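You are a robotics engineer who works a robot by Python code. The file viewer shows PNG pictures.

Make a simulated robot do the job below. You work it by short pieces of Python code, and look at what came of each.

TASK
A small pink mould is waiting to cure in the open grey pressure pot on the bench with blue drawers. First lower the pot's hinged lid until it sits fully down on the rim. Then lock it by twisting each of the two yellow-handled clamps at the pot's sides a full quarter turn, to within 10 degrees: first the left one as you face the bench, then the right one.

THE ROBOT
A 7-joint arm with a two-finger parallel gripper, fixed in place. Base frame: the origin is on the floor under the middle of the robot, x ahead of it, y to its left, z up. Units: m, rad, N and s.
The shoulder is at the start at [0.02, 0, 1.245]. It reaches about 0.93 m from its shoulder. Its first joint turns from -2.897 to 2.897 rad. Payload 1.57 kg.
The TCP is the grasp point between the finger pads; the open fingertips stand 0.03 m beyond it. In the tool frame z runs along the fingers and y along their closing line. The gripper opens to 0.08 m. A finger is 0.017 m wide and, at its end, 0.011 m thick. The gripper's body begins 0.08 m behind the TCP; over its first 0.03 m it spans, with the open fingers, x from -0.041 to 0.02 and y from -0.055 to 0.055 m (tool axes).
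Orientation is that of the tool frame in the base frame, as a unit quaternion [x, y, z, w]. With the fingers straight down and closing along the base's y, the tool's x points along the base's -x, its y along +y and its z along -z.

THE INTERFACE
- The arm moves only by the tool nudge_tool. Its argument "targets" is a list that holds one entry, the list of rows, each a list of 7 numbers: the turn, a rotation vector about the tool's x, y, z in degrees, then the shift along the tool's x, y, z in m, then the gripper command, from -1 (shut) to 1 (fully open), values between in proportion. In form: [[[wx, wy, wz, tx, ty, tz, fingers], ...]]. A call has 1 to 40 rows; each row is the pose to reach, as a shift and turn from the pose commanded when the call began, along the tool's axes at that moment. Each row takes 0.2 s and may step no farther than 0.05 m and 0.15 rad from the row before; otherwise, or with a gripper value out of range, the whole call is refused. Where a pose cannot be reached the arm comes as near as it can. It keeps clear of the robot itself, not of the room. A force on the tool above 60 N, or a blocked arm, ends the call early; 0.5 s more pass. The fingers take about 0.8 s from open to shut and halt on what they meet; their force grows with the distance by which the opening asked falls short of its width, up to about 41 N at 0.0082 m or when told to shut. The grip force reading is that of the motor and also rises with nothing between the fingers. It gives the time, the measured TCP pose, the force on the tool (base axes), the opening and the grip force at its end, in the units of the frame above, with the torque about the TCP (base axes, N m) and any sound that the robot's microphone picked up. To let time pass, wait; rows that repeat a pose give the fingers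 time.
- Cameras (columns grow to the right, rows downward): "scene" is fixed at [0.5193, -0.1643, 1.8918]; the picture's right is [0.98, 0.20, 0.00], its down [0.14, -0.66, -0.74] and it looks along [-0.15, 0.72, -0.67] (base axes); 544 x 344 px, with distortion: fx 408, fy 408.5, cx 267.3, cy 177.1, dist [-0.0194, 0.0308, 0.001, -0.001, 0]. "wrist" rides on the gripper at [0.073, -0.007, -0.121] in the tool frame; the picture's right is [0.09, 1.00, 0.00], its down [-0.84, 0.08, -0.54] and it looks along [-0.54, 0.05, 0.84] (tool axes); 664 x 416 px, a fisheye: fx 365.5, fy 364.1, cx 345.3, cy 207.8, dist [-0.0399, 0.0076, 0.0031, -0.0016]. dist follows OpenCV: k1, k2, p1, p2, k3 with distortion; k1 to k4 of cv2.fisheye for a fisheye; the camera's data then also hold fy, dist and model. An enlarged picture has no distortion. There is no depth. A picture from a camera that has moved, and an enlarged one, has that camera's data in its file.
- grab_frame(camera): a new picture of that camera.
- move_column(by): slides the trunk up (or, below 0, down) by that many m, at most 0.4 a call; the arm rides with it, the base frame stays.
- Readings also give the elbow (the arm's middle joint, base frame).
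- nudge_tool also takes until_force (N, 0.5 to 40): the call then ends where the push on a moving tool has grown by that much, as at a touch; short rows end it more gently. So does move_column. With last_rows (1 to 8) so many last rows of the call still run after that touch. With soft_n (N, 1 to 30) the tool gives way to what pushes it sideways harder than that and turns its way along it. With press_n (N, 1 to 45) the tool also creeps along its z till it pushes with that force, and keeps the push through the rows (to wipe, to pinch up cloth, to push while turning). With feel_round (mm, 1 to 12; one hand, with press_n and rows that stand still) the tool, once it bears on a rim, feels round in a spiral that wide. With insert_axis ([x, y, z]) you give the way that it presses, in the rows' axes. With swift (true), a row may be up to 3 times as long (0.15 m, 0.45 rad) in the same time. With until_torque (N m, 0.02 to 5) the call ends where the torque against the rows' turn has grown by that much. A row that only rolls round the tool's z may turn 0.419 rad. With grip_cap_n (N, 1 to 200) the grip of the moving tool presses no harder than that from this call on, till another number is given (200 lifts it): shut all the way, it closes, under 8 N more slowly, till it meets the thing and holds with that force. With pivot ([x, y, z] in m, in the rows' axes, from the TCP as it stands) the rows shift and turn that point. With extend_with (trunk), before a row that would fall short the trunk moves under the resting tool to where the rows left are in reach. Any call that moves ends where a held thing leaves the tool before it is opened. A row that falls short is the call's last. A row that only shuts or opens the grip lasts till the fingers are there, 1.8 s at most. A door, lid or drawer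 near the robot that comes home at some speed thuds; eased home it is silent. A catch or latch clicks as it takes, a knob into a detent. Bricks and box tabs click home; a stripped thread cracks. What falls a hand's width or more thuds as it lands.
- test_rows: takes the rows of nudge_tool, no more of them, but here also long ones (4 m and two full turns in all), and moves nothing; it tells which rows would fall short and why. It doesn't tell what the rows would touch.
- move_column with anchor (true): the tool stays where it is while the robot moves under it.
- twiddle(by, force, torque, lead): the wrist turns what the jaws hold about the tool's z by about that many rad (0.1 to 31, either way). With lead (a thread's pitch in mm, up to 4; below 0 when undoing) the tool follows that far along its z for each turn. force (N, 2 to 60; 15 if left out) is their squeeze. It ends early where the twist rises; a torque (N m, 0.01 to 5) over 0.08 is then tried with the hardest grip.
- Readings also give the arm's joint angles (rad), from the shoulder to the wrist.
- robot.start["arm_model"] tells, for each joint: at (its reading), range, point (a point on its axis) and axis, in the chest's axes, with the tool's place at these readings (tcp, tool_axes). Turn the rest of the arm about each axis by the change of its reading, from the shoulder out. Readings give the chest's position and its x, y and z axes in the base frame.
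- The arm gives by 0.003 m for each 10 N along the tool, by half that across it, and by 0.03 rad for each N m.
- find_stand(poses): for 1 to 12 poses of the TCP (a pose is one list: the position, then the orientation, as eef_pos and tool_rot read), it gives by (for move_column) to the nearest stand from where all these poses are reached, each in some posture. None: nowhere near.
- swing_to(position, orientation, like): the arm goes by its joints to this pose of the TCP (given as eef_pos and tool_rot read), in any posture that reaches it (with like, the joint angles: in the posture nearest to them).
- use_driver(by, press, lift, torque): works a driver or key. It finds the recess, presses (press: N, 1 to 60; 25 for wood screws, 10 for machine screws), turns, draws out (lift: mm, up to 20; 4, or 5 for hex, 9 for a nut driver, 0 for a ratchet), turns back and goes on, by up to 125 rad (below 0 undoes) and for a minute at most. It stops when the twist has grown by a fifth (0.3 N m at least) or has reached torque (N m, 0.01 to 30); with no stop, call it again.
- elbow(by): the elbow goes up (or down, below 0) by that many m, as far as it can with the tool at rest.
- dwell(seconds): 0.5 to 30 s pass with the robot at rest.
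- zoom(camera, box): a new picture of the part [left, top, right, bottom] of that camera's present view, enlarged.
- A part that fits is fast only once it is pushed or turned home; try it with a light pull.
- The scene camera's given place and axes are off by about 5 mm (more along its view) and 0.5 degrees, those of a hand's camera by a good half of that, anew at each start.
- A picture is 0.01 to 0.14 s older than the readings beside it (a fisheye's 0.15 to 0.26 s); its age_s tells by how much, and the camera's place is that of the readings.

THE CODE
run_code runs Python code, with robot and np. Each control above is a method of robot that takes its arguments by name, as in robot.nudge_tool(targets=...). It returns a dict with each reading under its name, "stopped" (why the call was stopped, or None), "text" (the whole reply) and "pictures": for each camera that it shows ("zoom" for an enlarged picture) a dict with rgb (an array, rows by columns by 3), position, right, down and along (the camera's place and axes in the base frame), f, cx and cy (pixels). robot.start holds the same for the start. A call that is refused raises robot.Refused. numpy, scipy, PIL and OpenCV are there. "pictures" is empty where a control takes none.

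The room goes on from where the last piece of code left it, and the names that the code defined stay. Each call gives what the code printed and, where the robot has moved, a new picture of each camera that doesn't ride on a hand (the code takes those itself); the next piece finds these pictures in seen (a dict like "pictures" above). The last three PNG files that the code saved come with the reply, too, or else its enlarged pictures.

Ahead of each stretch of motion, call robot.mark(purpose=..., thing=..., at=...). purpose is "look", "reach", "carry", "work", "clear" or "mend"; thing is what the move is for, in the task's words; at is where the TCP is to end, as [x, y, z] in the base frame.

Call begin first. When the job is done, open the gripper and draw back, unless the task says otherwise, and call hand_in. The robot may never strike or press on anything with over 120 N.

Request:
begin()

```text
The code runs in /workdir/runs/start0.
time: 0.0
eef_pos: [0.1985, 0.2678, 1.4915]
tool_rot: [0.0, 1.0, 0.0, 0.0]
force: [-0.1, -0.4, -0.1]
torque: [-0.01, -0.02, 0.02]
finger_gap: 0.08
grip_force: 0.1
joint angles: [-0.778, -0.103, 0.176, 1.445, 0.019, 1.798, 0.96]
elbow: [0.0111, 0.0018, 1.6082]
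trunk travel left (down, up): [-0.425, 0.055]
chest position: [0.0005, 0.0003, 1.2446]
chest axes: [[1.0, 0.0, 0.0], [0.0, 1.0, 0.0], [0.0, 0.0, 1.0]]
at 0 s; pictures: scene
```

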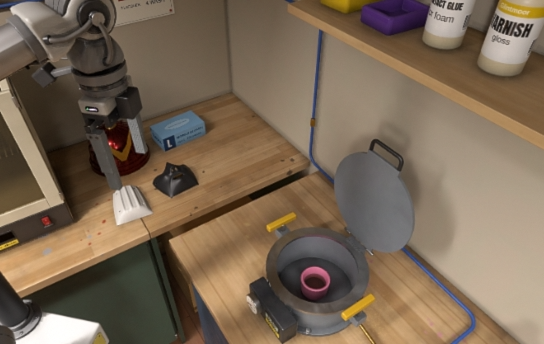

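```python
import json
print({k:(v if k!='pictures' else None) for k,v in robot.start.items()})
from PIL import Image
z=robot.zoom(camera="scene", box=[230,120,450,344])
p=z['pictures']['zoom']; print({k:v for k,v in p.items() if k!='rgb'}, p['rgb'].shape)
Image.fromarray(p['rgb']).save('z1.png')
w=robot.grab_frame(camera="wrist")
p=w['pictures']['wrist']; print({k:v for k,v in p.items() if k!='rgb'}, p['rgb'].shape)
Image.fromarray(p['rgb']).save('w0.png')
s=robot.grab_frame(camera="scene")
p=s['pictures']['scene']; print({k:v for k,v in p.items() if k!='rgb'}, p['rgb'].shape)
Image.fromarray(p['rgb']).resize((1632,1032),Image.LANCZOS).save('s0.png')
```

```text
{'stopped': None, 'text': 'time: 0.0\neef_pos: [0.1985, 0.2678, 1.4915]\ntool_rot: [0.0, 1.0, 0.0, 0.0]\nforce: [-0.1, -0.4, -0.1]\ntorque: [-0.01, -0.02, 0.02]\nfinger_gap: 0.08\ngrip_force: 0.1\njoint angles: [-0.778, -0.103, 0.176, 1.445, 0.019, 1.798, 0.96]\nelbow: [0.0111, 0.0018, 1.6082]\ntrunk travel left (down, up): [-0.425, 0.055]\nchest position: [0.0005, 0.0003, 1.2446]\nchest axes: [[1.0, 0.0, 0.0], [0.0, 1.0, 0.0], [0.0, 0.0, 1.0]]', 'time': 0.0, 'eef_pos': [0.1985, 0.2678, 1.4915], 'tool_rot': [0.0, 1.0, 0.0, 0.0], 'force': [-0.1, -0.4, -0.1], 'torque': [-0.01, -0.02, 0.02], 'finger_gap': 0.08, 'grip_force': 0.1, 'joint angles': [-0.778, -0.103, 0.176, 1.445, 0.019, 1.798, 0.96], 'elbow': [0.0111, 0.0018, 1.6082], 'trunk travel left (down, up)': [-0.425, 0.055], 'chest position': [0.0005, 0.0003, 1.2446], 'chest axes': [[1.0, 0.0, 0.0], [0.0, 1.0, 0.0], [0.0, 0.0, 1.0]], 'pictures': None, 'arm_model': {'at': [-0.77929, -0.10263, 0.17663, 1.44496, 0.01868, 1.79769, 0.96011], 'range': [[-2.86234, 2.86234], [-1.46608, 2.05949], [-2.56563, 2.56563], [0.03491, 2.56563], [-2.86234, 2.86234], [-2.00713, 2.00713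], [-3.00197, 3.00197]], 'point': [[0.02, 0.0, -0.14], [0.02, 0.0, 0.0], [0.0121, -0.0078, 0.1074], [0.0134, 0.0019, 0.3616], [0.0693, 0.0827, 0.4193], [0.1987, 0.2672, 0.4714], [0.1987, 0.2672, 0.4014]], 'axis': [[0.0, 0.0, -1.0], [-0.7028, 0.7114, 0.0], [-0.0729, -0.072, 0.9947], [-0.8162, 0.5775, -0.018], [0.5595, 0.7977, 0.225], [-0.8187, 0.5742, 0.0002], [-0.0002, 0.0001, -1.0]], 'slides': [False, False, False, False, False, False, False], 'tcp': [0.1986, 0.2672, 0.2464], 'tool_axes': [[-1.0, 0.0009, 0.0002], [0.0009, 1.0, 0.0001], [-0.0002, 0.0001, -1.0]]}}
{'position': array([ 0.5193, -0.1643,  1.8918]), 'right': array([0.9793, 0.2023, 0.    ]), 'down': array([ 0.1363, -0.6599, -0.7389]), 'along': array([-0.1494,  0.7236, -0.6738]), 'f': 628.4, 'cx': 159.3, 'cy': 88.3, 'age_s': 0.095} (346, 544, 3)
{'position': array([0.1261, 0.26  , 1.6134]), 'right': array([-0.091 ,  0.9958,  0.    ]), 'down': array([0.8368, 0.0764, 0.5422]), 'along': array([ 0.5399,  0.0494, -0.8403]), 'f': 365.5, 'cx': 345.3, 'cy': 207.8, 'fy': 364.1, 'dist': array([-0.0399,  0.0076,  0.0031, -0.0016]), 'model': 'fisheye', 'age_s': 0.224} (416, 664, 3)
{'position': array([ 0.5193, -0.1643,  1.8918]), 'right': array([0.9793, 0.2023, 0.    ]), 'down': array([ 0.1363, -0.6599, -0.7389]), 'along': array([-0.1494,  0.7236, -0.6738]), 'f': 408.0, 'cx': 267.3, 'cy': 177.1, 'fy': 408.5, 'dist': array([-0.0194,  0.0308,  0.001 , -0.001 ,  0.    ]), 'model': 'radial', 'age_s': 0.095} (344, 544, 3)
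at 0 s; pictures: z1.png, w0.png, s0.png
```

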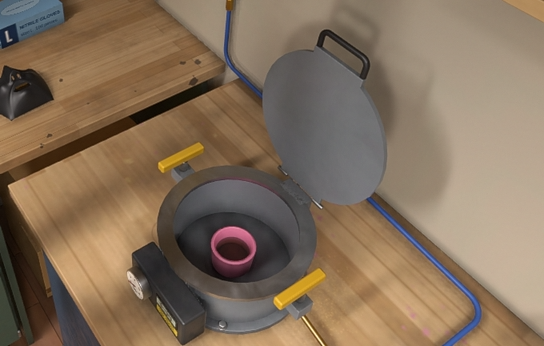

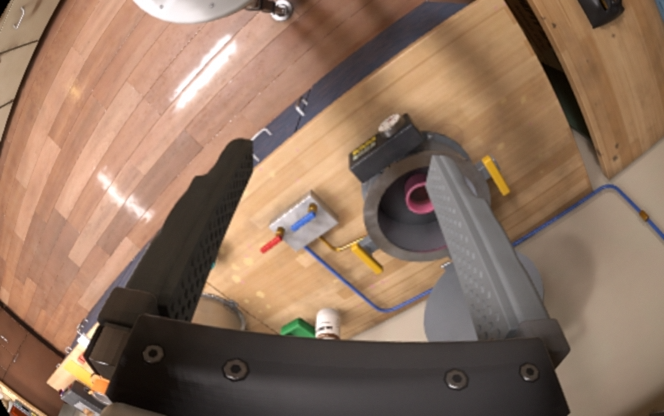

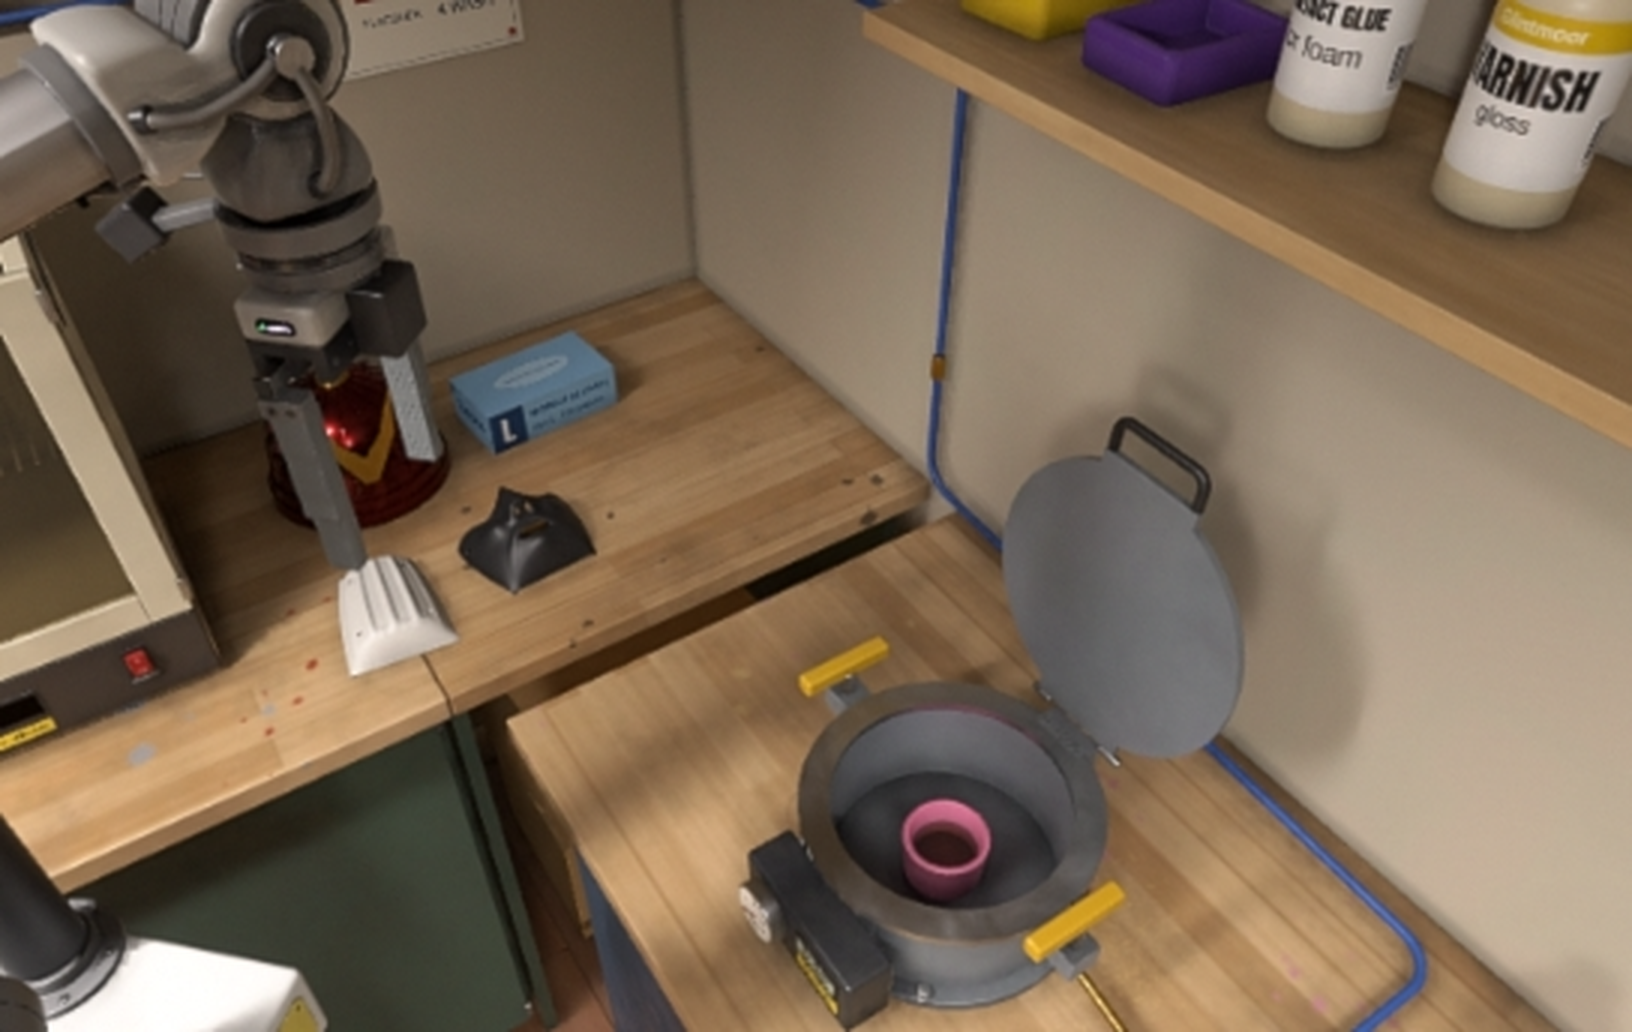

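```python
def Z(cam, box, name, up=2):
    z=robot.zoom(camera=cam, box=box)
    p=z['pictures']['zoom']
    im=Image.fromarray(p['rgb']); 
    im=im.resize((im.width*up,im.height*up),Image.LANCZOS); im.save(name)
    p=dict(p); p['up']=up
    print(name,{k:v for k,v in p.items() if k!='rgb'}, p['rgb'].shape)
    return p
zA=Z("scene",[320,125,440,265],'zA.png',3)
zB=Z("scene",[235,200,395,344],'zB.png',3)
zC=Z("wrist",[330,100,550,330],'zC.png',3)
```

```text
zA.png {'position': array([ 0.5193, -0.1643,  1.8918]), 'right': array([0.9793, 0.2023, 0.    ]), 'down': array([ 0.1363, -0.6599, -0.7389]), 'along': array([-0.1494,  0.7236, -0.6738]), 'f': 1004.6, 'cx': -6.6, 'cy': 128.8, 'age_s': 0.095, 'up': 3} (346, 544, 3)
zB.png {'position': array([ 0.5193, -0.1643,  1.8918]), 'right': array([0.9793, 0.2023, 0.    ]), 'down': array([ 0.1363, -0.6599, -0.7389]), 'along': array([-0.1494,  0.7236, -0.6738]), 'f': 978.2, 'cx': 157.0, 'cy': -54.9, 'age_s': 0.095, 'up': 3} (346, 544, 3)
zC.png {'position': array([0.1261, 0.26  , 1.6134]), 'right': array([-0.091 ,  0.9958,  0.    ]), 'down': array([0.8368, 0.0764, 0.5422]), 'along': array([ 0.5399,  0.0494, -0.8403]), 'f': 883.1, 'cx': 55.1, 'cy': 309.2, 'age_s': 0.224, 'up': 3} (664, 664, 3)
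at 0 s; pictures: zA.png, zB.png, zC.png
```

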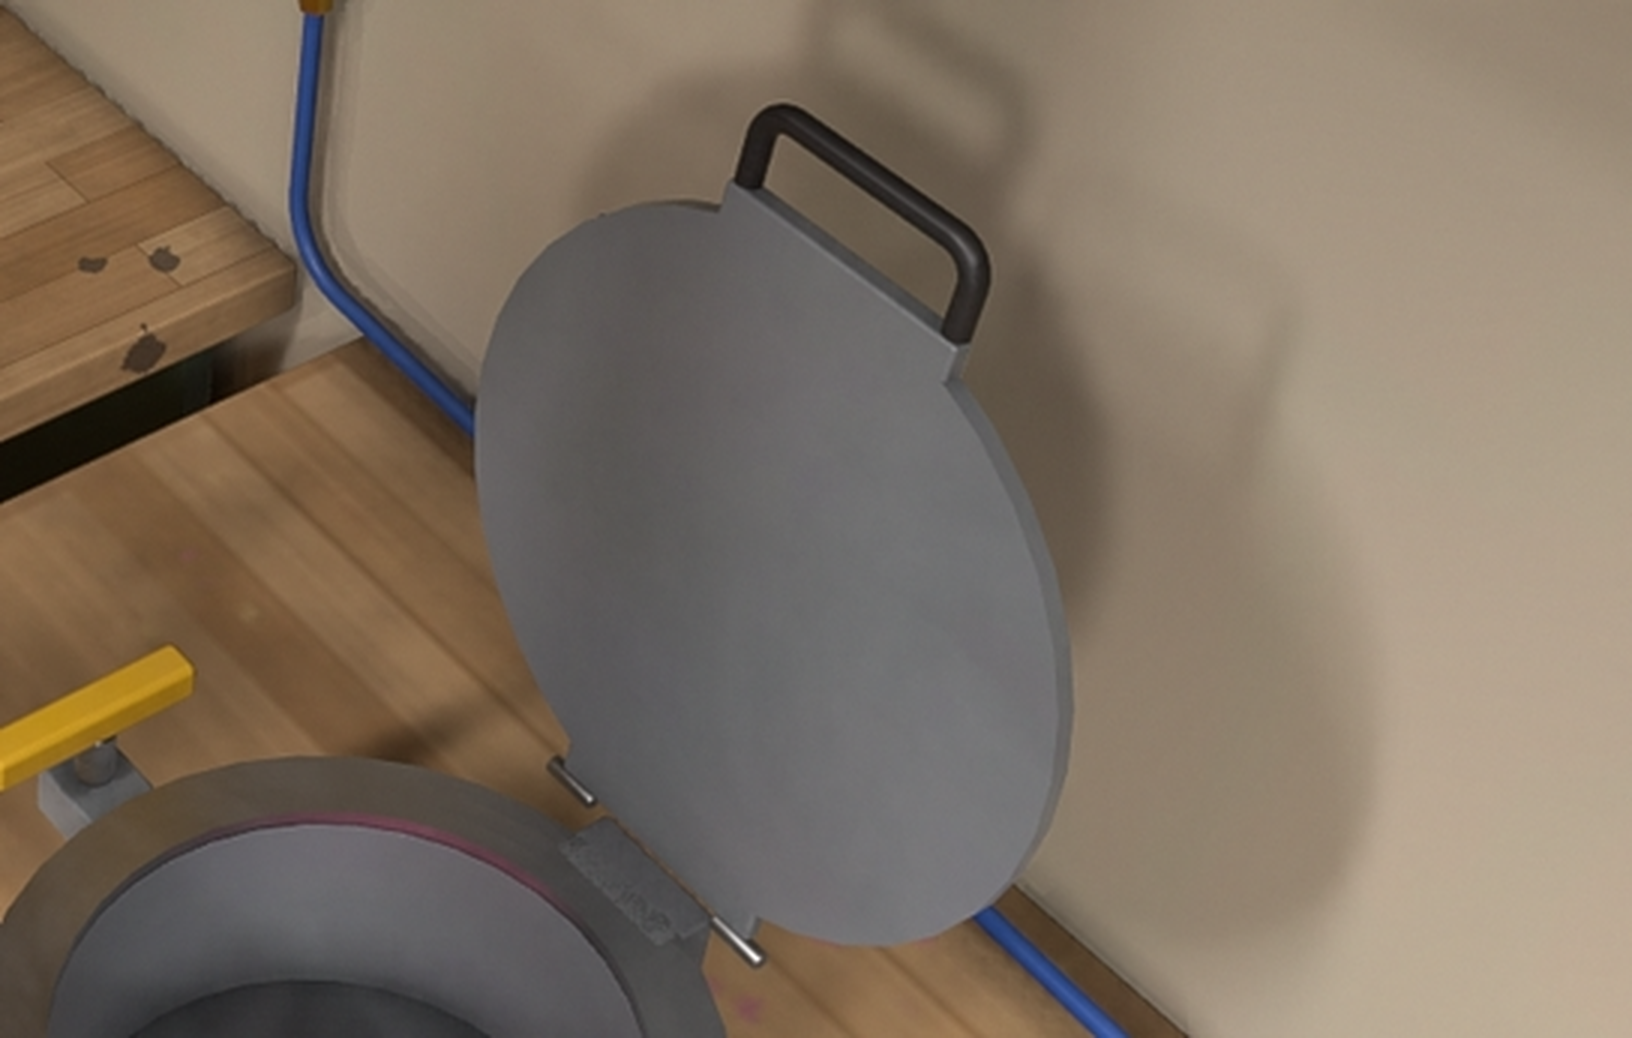

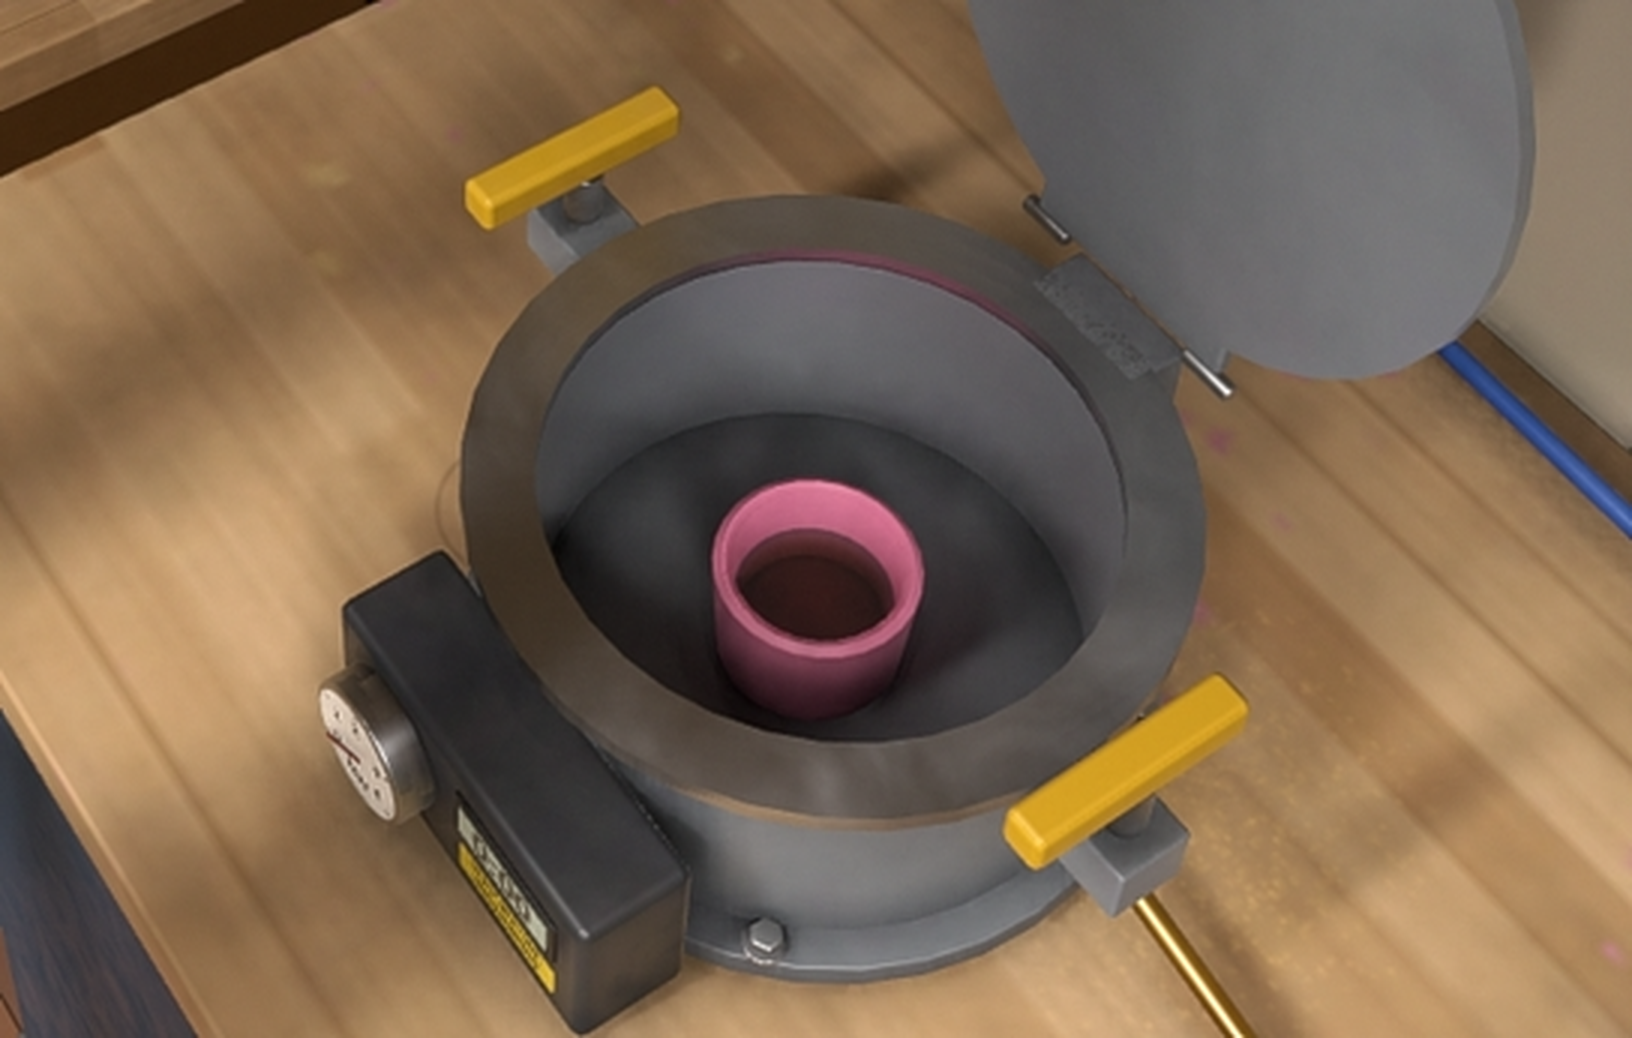

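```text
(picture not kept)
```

```python
def ray(p,u,v,sc=None):
    sc=sc or p['up']
    x=((u+0.5)/sc-0.5-p['cx'])/p['f']; y=((v+0.5)/sc-0.5-p['cy'])/p['f']
    d=p['right']*x+p['down']*y+p['along']
    return np.array(p['position']), d/np.linalg.norm(d)
def tri(*rays):
    A=np.zeros((3,3));b=np.zeros(3)
    for o,d in rays:
        M=np.eye(3)-np.outer(d,d);A+=M;b+=M@o
    X=np.linalg.solve(A,b)
    return X,[np.linalg.norm(np.cross(X-o,d)) for o,d in rays]
def proj(p,X,sc=None):
    sc=sc or p['up']
    d=np.array(X)-p['position']
    return np.array([(p['f']*(d@p['right'])/(d@p['along'])+p['cx']+0.5)*sc-0.5,(p['f']*(d@p['down'])/(d@p['along'])+p['cy']+0.5)*sc-0.5])
def onz(r,z):
    o,d=r; return o+d*(z-o[2])/d[2]
sC=1932/664
pts={'boxFR':((583,935),(200,628)),'boxFL':((345,607),(645,295)),'boxBL':((443,551),(738,403)),'boxBR':((686,872),(288,728)),
'pinR':((1229,391),(861,1337)),'Rf':((1024,828),(228,1188)),'Rb':((1232,688),(413,1365)),'Lf':((478,190),(1235,555)),'Lb':((667,96),(1392,790))}
np.set_printoptions(precision=4,suppress=True)
P={}
for k,(a,b) in pts.items():
    X,e=tri(ray(zB,*a),ray(zC,*b,sc=sC));P[k]=X;print(k,X,np.round(e,4))
```

```text
boxFR [0.4564 0.3048 0.9618] [0.0052 0.0052]
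boxFL [0.3493 0.4119 0.9604] [0.0052 0.0052]
boxBL [0.3786 0.4444 0.9564] [0.0059 0.0059]
boxBR [0.4866 0.3337 0.9615] [0.0055 0.0055]
pinR [0.6561 0.5316 1.0149] [0.0049 0.0049]
Rf [0.5909 0.325  1.0444] [0.0049 0.0049]
Rb [0.6538 0.3876 1.0445] [0.0052 0.0052]
Lf [0.3722 0.5487 1.0423] [0.004 0.004]
Lb [0.4347 0.6121 1.04  ] [0.0044 0.0044]
at 0 s; pictures: none, as the robot has not moved
```

```python
zD=Z("scene",[255,200,315,245],'zD.png',2)
zE=Z("scene",[325,285,390,335],'zE.png',2)
zF=Z("wrist",[340,225,400,285],'zF.png',2)
cL=(P['Lf']+P['Lb'])/2; cR=(P['Rf']+P['Rb'])/2
C=(cL+cR)/2; er=cR-cL; er[2]=0; print(np.linalg.norm(er)); er/=np.linalg.norm(er); eb=np.array([-er[1],er[0],0]); ez=np.array([0,0,1.])
print(C,er,eb,np.degrees(np.arctan2(eb[1],eb[0])))
def loc(X): d=X-C; return np.array([d@er,d@eb,X[2]])
def onplane(r,X0,n):
    o,d=r; return o+d*((X0-o)@n)/(d@n)
for k in P: print(k,loc(P[k]))
# scene-only consistent geometry
for nm,uv in {'barmid':(878,181),'tabmid':(852,262),'pinmid':(655,860)}.items():
    print(nm,loc(onplane(ray(zA,*uv),C,er)))
```

```text
zD.png {'position': array([ 0.5193, -0.1643,  1.8918]), 'right': array([0.9793, 0.2023, 0.    ]), 'down': array([ 0.1363, -0.6599, -0.7389]), 'along': array([-0.1494,  0.7236, -0.6738]), 'f': 3133.8, 'cx': 135.9, 'cy': -175.8, 'age_s': 0.095, 'up': 2} (346, 544, 3)
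zE.png {'position': array([ 0.5193, -0.1643,  1.8918]), 'right': array([0.9793, 0.2023, 0.    ]), 'down': array([ 0.1363, -0.6599, -0.7389]), 'along': array([-0.1494,  0.7236, -0.6738]), 'f': 2813.8, 'cx': -351.9, 'cy': -744.3, 'age_s': 0.095, 'up': 2} (346, 544, 3)
zF.png {'position': array([0.1261, 0.26  , 1.6134]), 'right': array([-0.091 ,  0.9958,  0.    ]), 'down': array([0.8368, 0.0764, 0.5422]), 'along': array([ 0.5399,  0.0494, -0.8403]), 'f': 2477.0, 'cx': 159.8, 'cy': 3.7, 'age_s': 0.224, 'up': 2} (664, 664, 3)
0.3132613390371115
[0.5129 0.4683 1.0428] [ 0.6988 -0.7153  0.    ] [0.7153 0.6988 0.    ] 44.33340882891294
boxFR [ 0.0775 -0.1547  0.9618]
boxFL [-0.074  -0.1565  0.9604]
boxBL [-0.0767 -0.1128  0.9564]
boxBR [ 0.0779 -0.1129  0.9615]
pinR [0.0549 0.1467 1.0149]
Rf [ 0.1571 -0.0444  1.0444]
Rb [0.1562 0.0444 1.0445]
Lf [-0.1558 -0.0446  1.0423]
Lb [-0.1575  0.0446  1.04  ]
barmid [0.     0.1784 1.3225]
tabmid [-0.      0.1758  1.2916]
pinmid [0.     0.1498 1.0167]
at 0 s; pictures: zD.png, zE.png, zF.png
```

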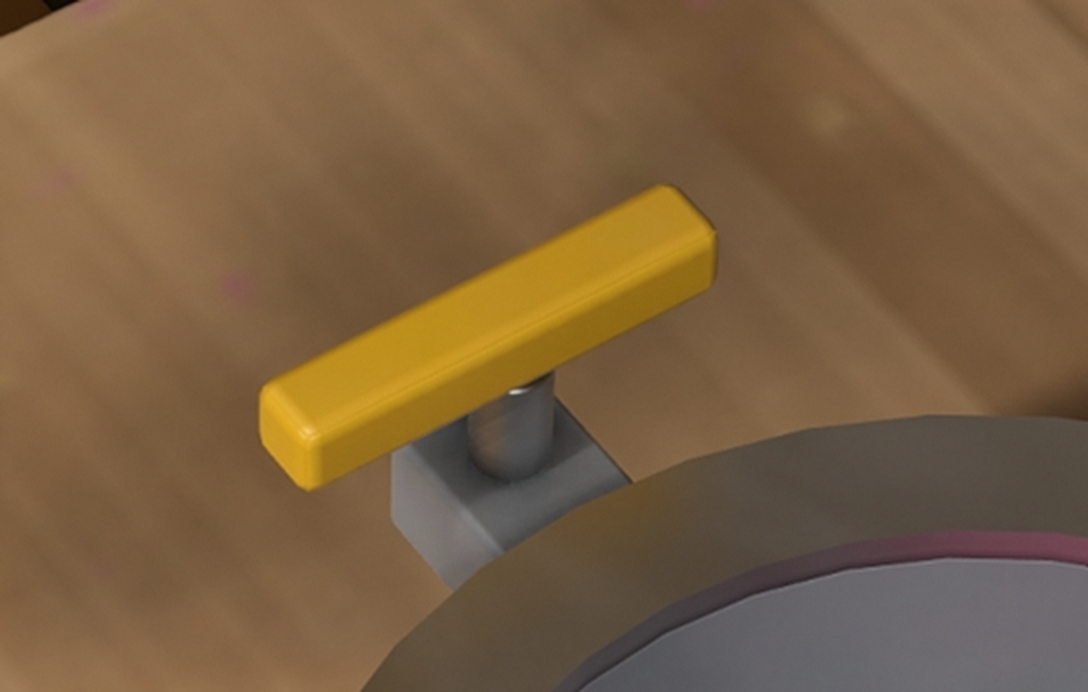

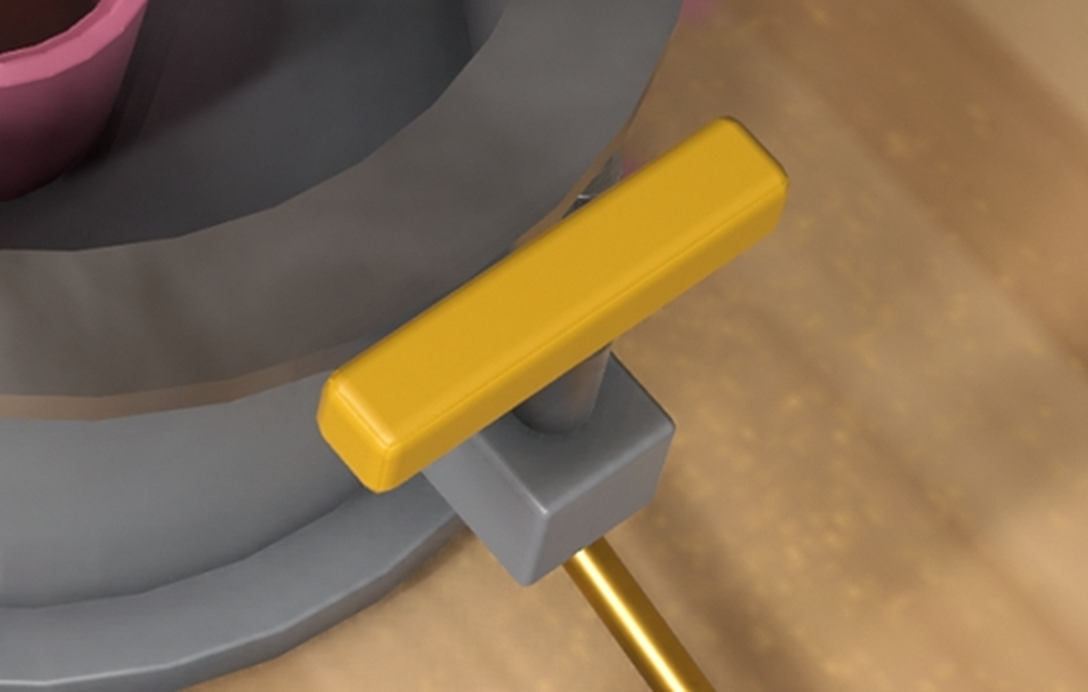

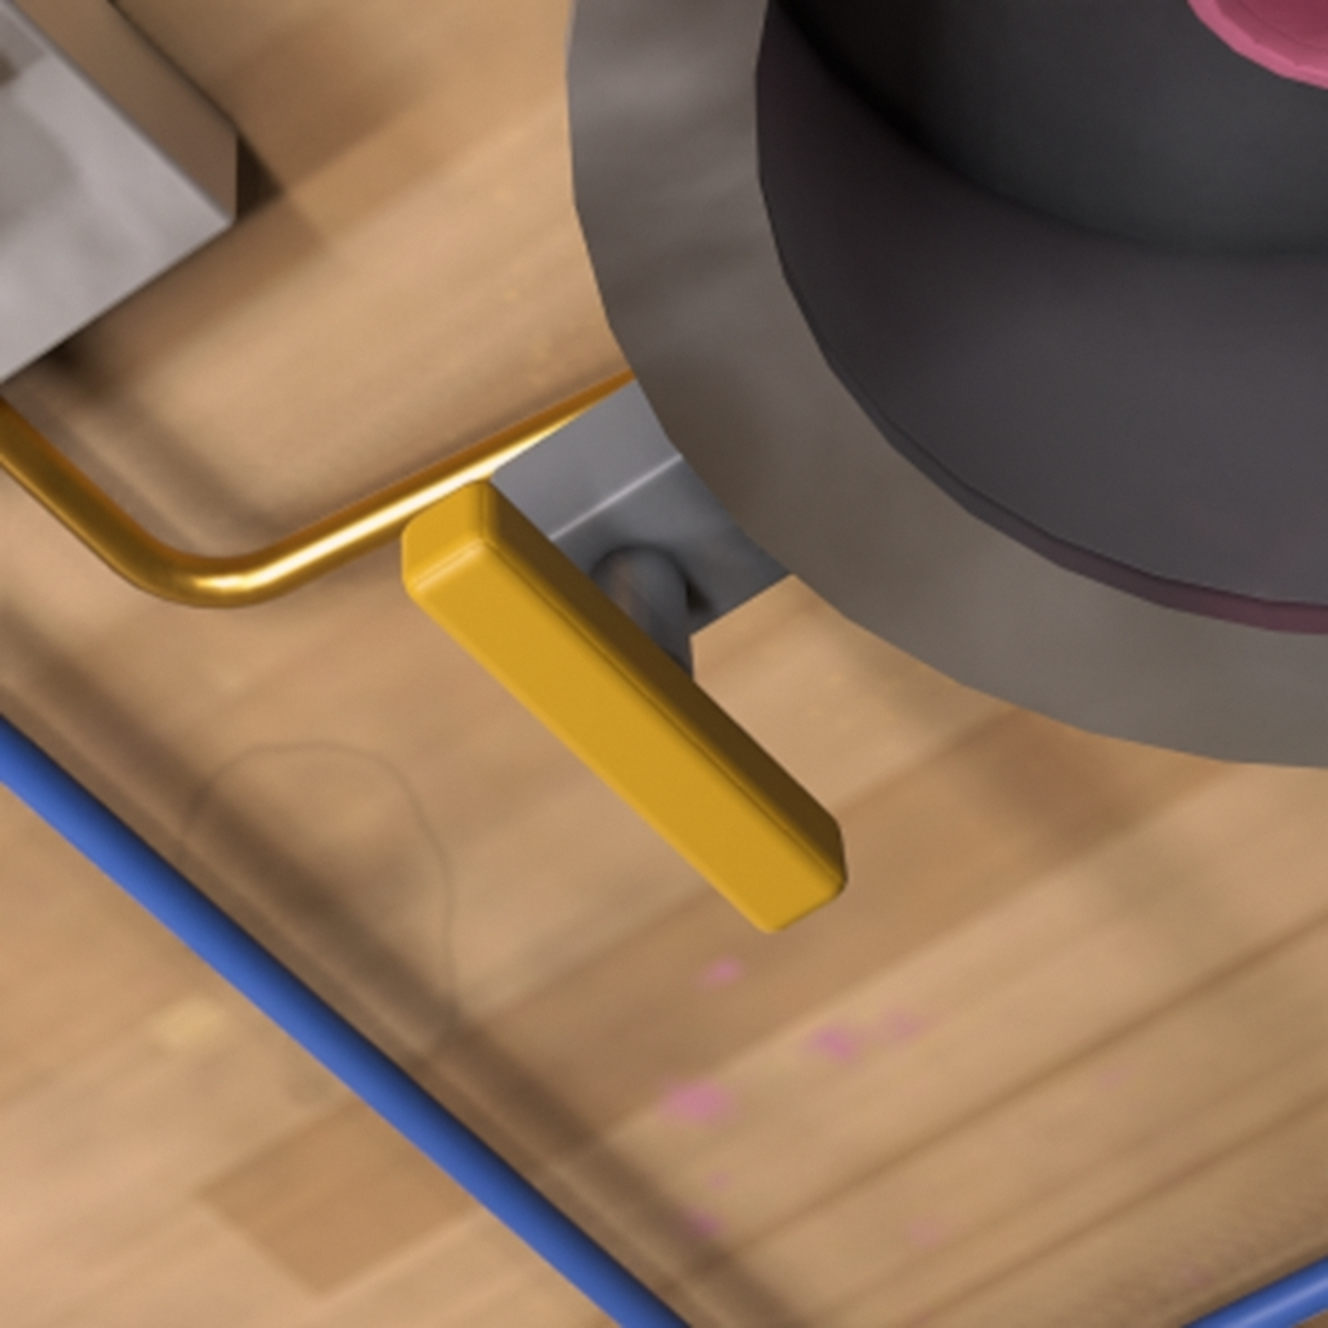

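```python
zG=Z("scene",[272,0,544,172],'zG.png',3)
zH=Z("scene",[10,20,210,200],'zH.png',3)
zI=Z("scene",[300,172,544,344],'zI.png',3)
```

```text
zG.png {'position': array([ 0.5193, -0.1643,  1.8918]), 'right': array([0.9793, 0.2023, 0.    ]), 'down': array([ 0.1363, -0.6599, -0.7389]), 'along': array([-0.1494,  0.7236, -0.6738]), 'f': 812.2, 'cx': -9.5, 'cy': 354.8, 'age_s': 0.095, 'up': 3} (346, 544, 3)
zH.png {'position': array([ 0.5193, -0.1643,  1.8918]), 'right': array([0.9793, 0.2023, 0.    ]), 'down': array([ 0.1363, -0.6599, -0.7389]), 'along': array([-0.1494,  0.7236, -0.6738]), 'f': 781.7, 'cx': 537.7, 'cy': 301.7, 'age_s': 0.095, 'up': 3} (346, 544, 3)
zI.png {'position': array([ 0.5193, -0.1643,  1.8918]), 'right': array([0.9793, 0.2023, 0.    ]), 'down': array([ 0.1363, -0.6599, -0.7389]), 'along': array([-0.1494,  0.7236, -0.6738]), 'f': 818.0, 'cx': -18.8, 'cy': 10.5, 'age_s': 0.095, 'up': 3} (346, 544, 3)
at 0 s; pictures: zG.png, zH.png, zI.png
```

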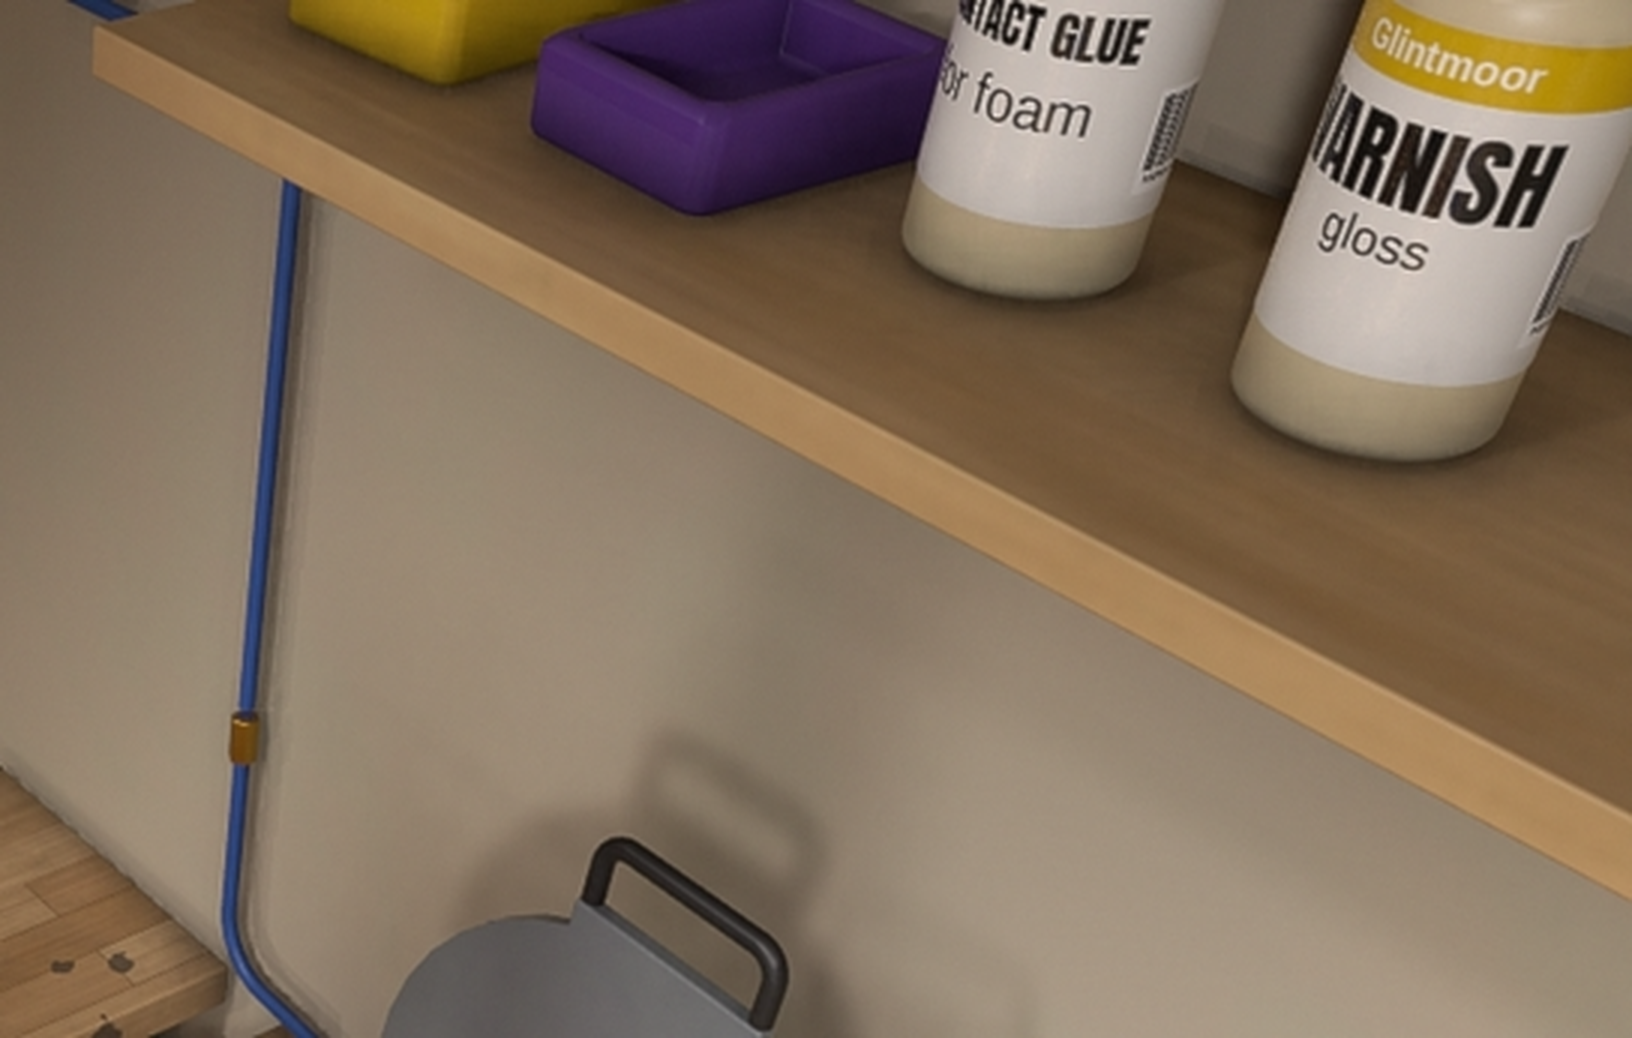

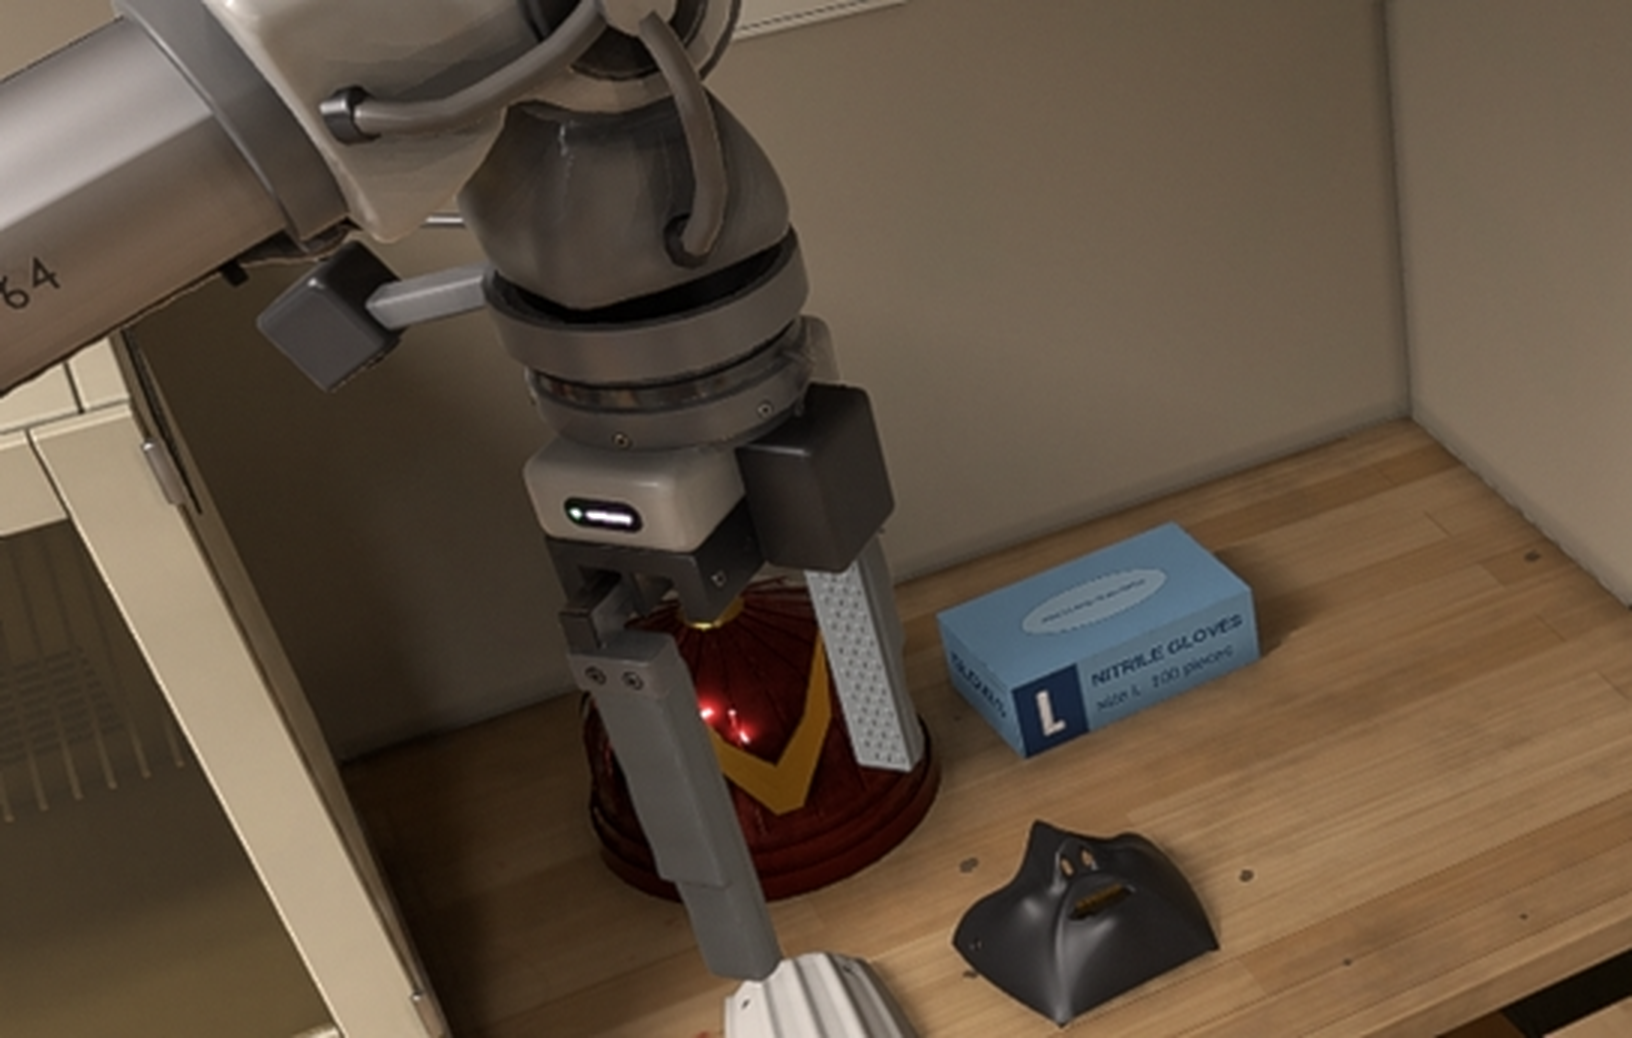

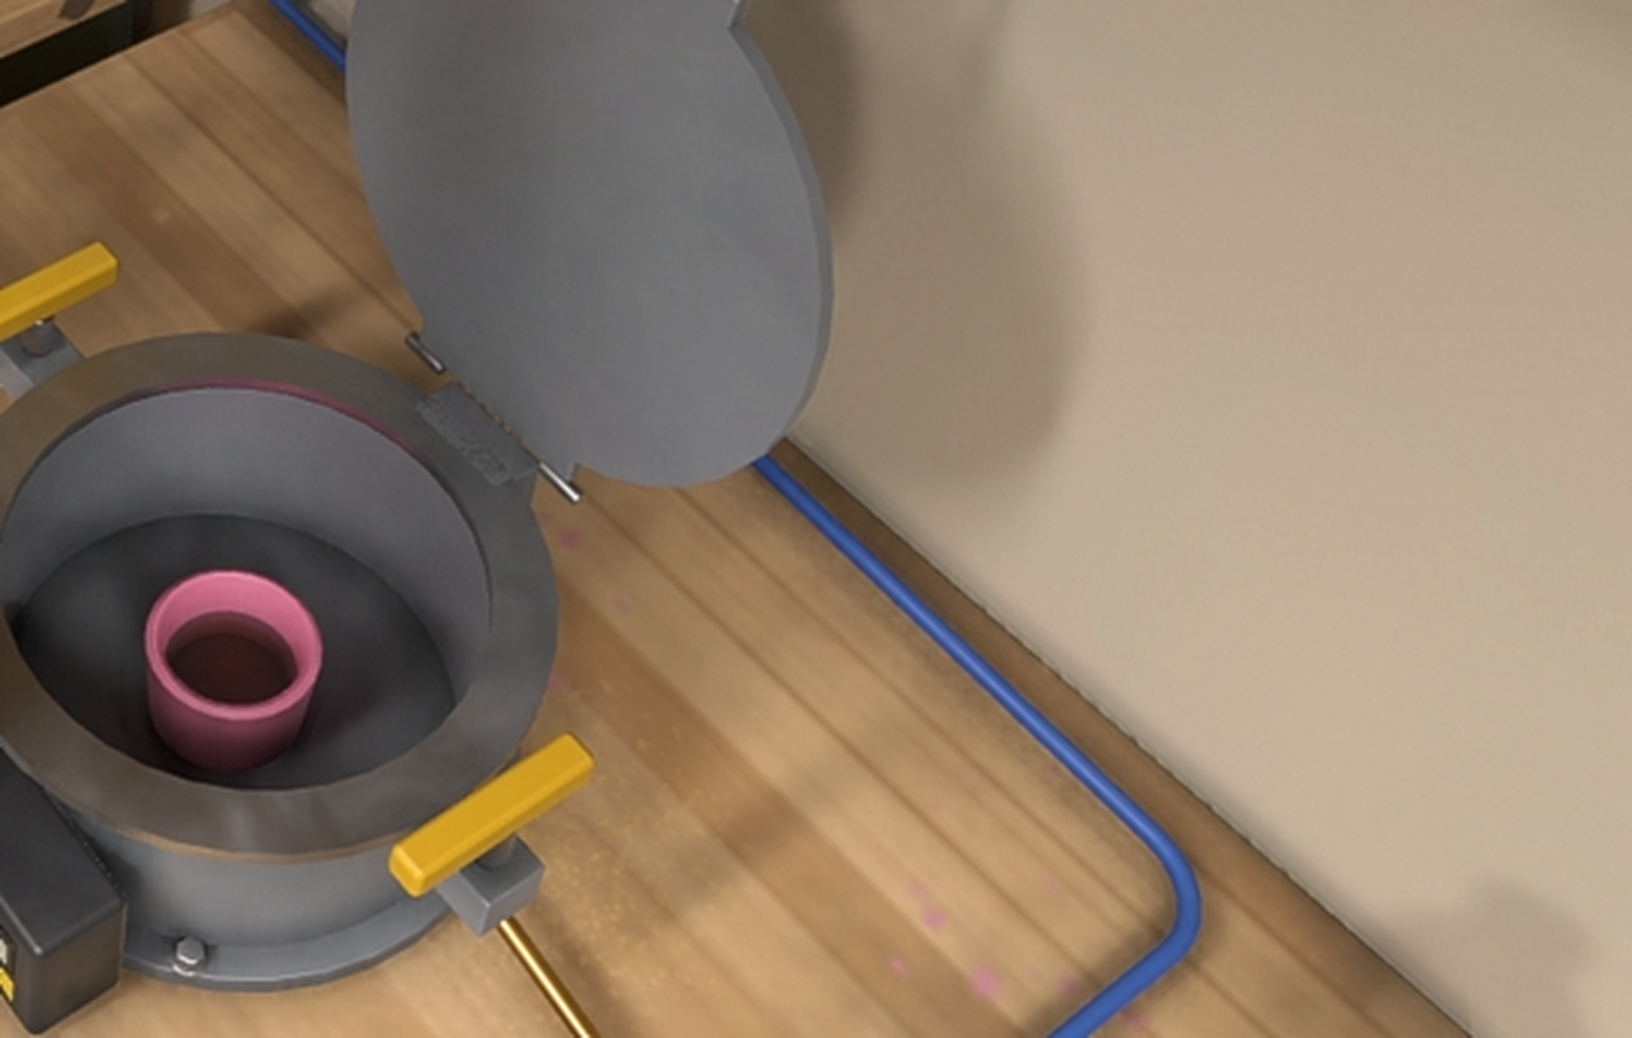

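```python
for a,b in [((985,982),(357,1468)),((933,917),(428,1437)),((897,964),(370,1400))]:
    X,e=tri(ray(zI,*a),ray(zC,*b,sc=sC)); print(loc(X),e)
zb=0.89
for uv in [(790,437),(1470,1036)]:
    print('wall',loc(onz(ray(zI,*uv),zb)))
# fingertip check
for nm,X in {'+y tip inner':[0.1985,0.2678+0.04,1.4615],'-y tip outer':[0.1985,0.2678-0.051,1.4615]}.items(): print(nm,proj(zH,X))
```

```text
[0.2782 0.1957 0.8944] [np.float64(0.005167429026009232), np.float64(0.005167429026009005)]
[0.2467 0.1995 0.895 ] [np.float64(0.005468677305881973), np.float64(0.005468677305882083)]
[0.2527 0.1702 0.8945] [np.float64(0.005471268148404633), np.float64(0.005471268148404497)]
wall [0.0256 0.3543 0.89  ]
wall [0.401  0.3563 0.89  ]
+y tip inner [859.4521 777.3127]
-y tip outer [708.1169 992.9892]
at 0 s; pictures: none, as the robot has not moved
```

```python
from scipy.spatial.transform import Rotation as Rot
from scipy.optimize import least_squares
W=C+eb*0.352
for uv in [(1180,158),(1632,335)]:
    X=onplane(ray(zG,*uv),W,eb); print('shelf back',loc(X)); zs=X[2]
for uv in [(97,27),(1632,815)]:
    X=onz(ray(zG,*uv),zs); print('shelf front top',loc(X))
print('shelf front bottom',loc(onplane(ray(zG,1632,897),X,eb)))

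# bundle adjustment
def camfix(p,x,kind):
    q=dict(p); R=np.array([p['right'],p['down'],p['along']]).T
    R2=R@Rot.from_rotvec(x[3:6]).as_matrix()
    q['position']=np.array(p['position'])+R@x[:3]; q['right'],q['down'],q['along']=R2.T
    return q
names=['cx','cy','yaw','zc','dc','hl','hb','hz','pl','ang','Rb','bw','boxw','boxf','boxb','boxz','Rt','tw','zb','s1r','s1b','s2r','s2b']
x0=dict(cx=C[0],cy=C[1],yaw=np.radians(44.5),zc=1.043,dc=0.157,hl=0.045,hb=0.148,hz=1.015,pl=0.055,ang=np.radians(96),Rb=0.31,bw=0.05,boxw=0.076,boxf=-0.155,boxb=-0.113,boxz=0.96,Rt=0.275,tw=0.05,zb=0.894,s1r=.278,s1b=.196,s2r=.247,s2b=.2)
def model(m):
    b=np.array([np.cos(m['yaw']),np.sin(m['yaw']),0]); r=np.array([b[1],-b[0],0]); c=np.array([m['cx'],m['cy'],0])
    G=lambda a,bb,z: c+a*r+bb*b+z*ez
    L=lambda a,R,t=0: G(a,m['hb']-R*np.cos(m['ang'])+t*np.sin(m['ang']),m['hz']+R*np.sin(m['ang'])+t*np.cos(m['ang']))
    return dict(boxFR=G(m['boxw'],m['boxf'],m['boxz']),boxFL=G(-m['boxw'],m['boxf'],m['boxz']),boxBL=G(-m['boxw'],m['boxb'],m['boxz']),boxBR=G(m['boxw'],m['boxb'],m['boxz']),
     pinR=G(m['pl'],m['hb'],m['hz']),pinL=G(-m['pl'],m['hb'],m['hz']),
     Rf=G(m['dc'],-m['hl'],m['zc']),Rb=G(m['dc'],m['hl'],m['zc']),Lf=G(-m['dc'],-m['hl'],m['zc']),Lb=G(-m['dc'],m['hl'],m['zc']),
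     legL=L(-m['tw'],m['Rt']),legR=L(m['tw'],m['Rt']),barmid=L(0,m['Rb']),s1=G(m['s1r'],m['s1b'],m['zb']),s2=G(m['s2r'],m['s2b'],m['zb']),
     tipP=np.array([0.1985,0.2678+0.04,1.4615]),tipM=np.array([0.1985,0.2678-0.051,1.4615]))
obs=[]
for k,(a,b) in pts.items():
    obs.append((k,zB,'s',a,3,2.5)); obs.append((k,zC,'w',b,sC,4))
obs+=[('pinL',zA,'s',(555,765),3,2.5),('pinR',zA,'s',(760,960),3,2.5),('legL',zA,'s',(748,183),3,3),('legR',zA,'s',(957,336),3,3),('barmid',zA,'s',(873,178),3,8),
 ('s1',zI,'s',(985,982),3,4),('s1',zC,'w',(357,1468),sC,5),('s2',zI,'s',(933,917),3,4),('s2',zC,'w',(428,1437),sC,5),
 ('tipP',zH,'s',(885,768),3,6),('tipM',zH,'s',(740,978),3,8)]
def res(x):
    m=dict(zip(names,x[12:])); M=model(m); r=[]
    for k,p,kind,uv,sc,sg in obs:
        q=camfix(p,x[:6] if kind=='s' else x[6:12],kind)
        r+=list((proj(q,M[k],sc)-uv)/sg)
    r+=list(x[:3]/[0.004,0.004,0.007])+list(x[3:6]/0.007)+list(x[6:9]/0.0025)+list(x[9:12]/0.004)
    r.append((m['bw']-0.05)/0.01)
    return np.array(r)
sol=least_squares(res,np.r_[np.zeros(12),[x0[n] for n in names]])
cov=np.linalg.inv(sol.jac.T@sol.jac); sd=np.sqrt(np.diag(cov))
print(sol.x[:12], sol.cost)
for n,v,s_ in zip(names,sol.x[12:],sd[12:]): print(n,round(v,4),round(s_,4))
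m=dict(zip(names,sol.x[12:])); print(model(m)['barmid'], np.degrees(m['ang']),np.degrees(m['yaw']))
```

```text
shelf back [-0.0125  0.352   1.561 ]
shelf back [0.147  0.352  1.5615]
shelf front top [-0.3125  0.1117  1.5615]
shelf front top [0.2842 0.1202 1.5615]
shelf front bottom [0.2928 0.1202 1.5435]
[-0.0027  0.0029 -0.0044 -0.0011 -0.0048  0.003   0.0002  0.0003  0.0005
 -0.0008  0.0005 -0.0014] 7.69717904231594
cx 0.5081 0.0039
cy 0.4631 0.0047
yaw 0.7827 0.0039
zc 1.0461 0.0075
dc 0.1556 0.0018
hl 0.0439 0.0007
hb 0.1471 0.0023
hz 1.0152 0.0083
pl 0.0547 0.0008
ang 1.67 0.0087
Rb 0.3067 0.0055
bw 0.05 0.01
boxw 0.076 0.0009
boxf -0.1542 0.002
boxb -0.1124 0.0016
boxz 0.9632 0.0084
Rt 0.2768 0.0044
tw 0.0445 0.0009
zb 0.8964 0.011
s1r 0.2782 0.0037
s1b 0.1934 0.0042
s2r 0.2468 0.0034
s2b 0.1979 0.0042
[0.634  0.5882 1.3204] 95.68407621952747 44.84549184715059
at 0 s; pictures: none, as the robot has not moved
```

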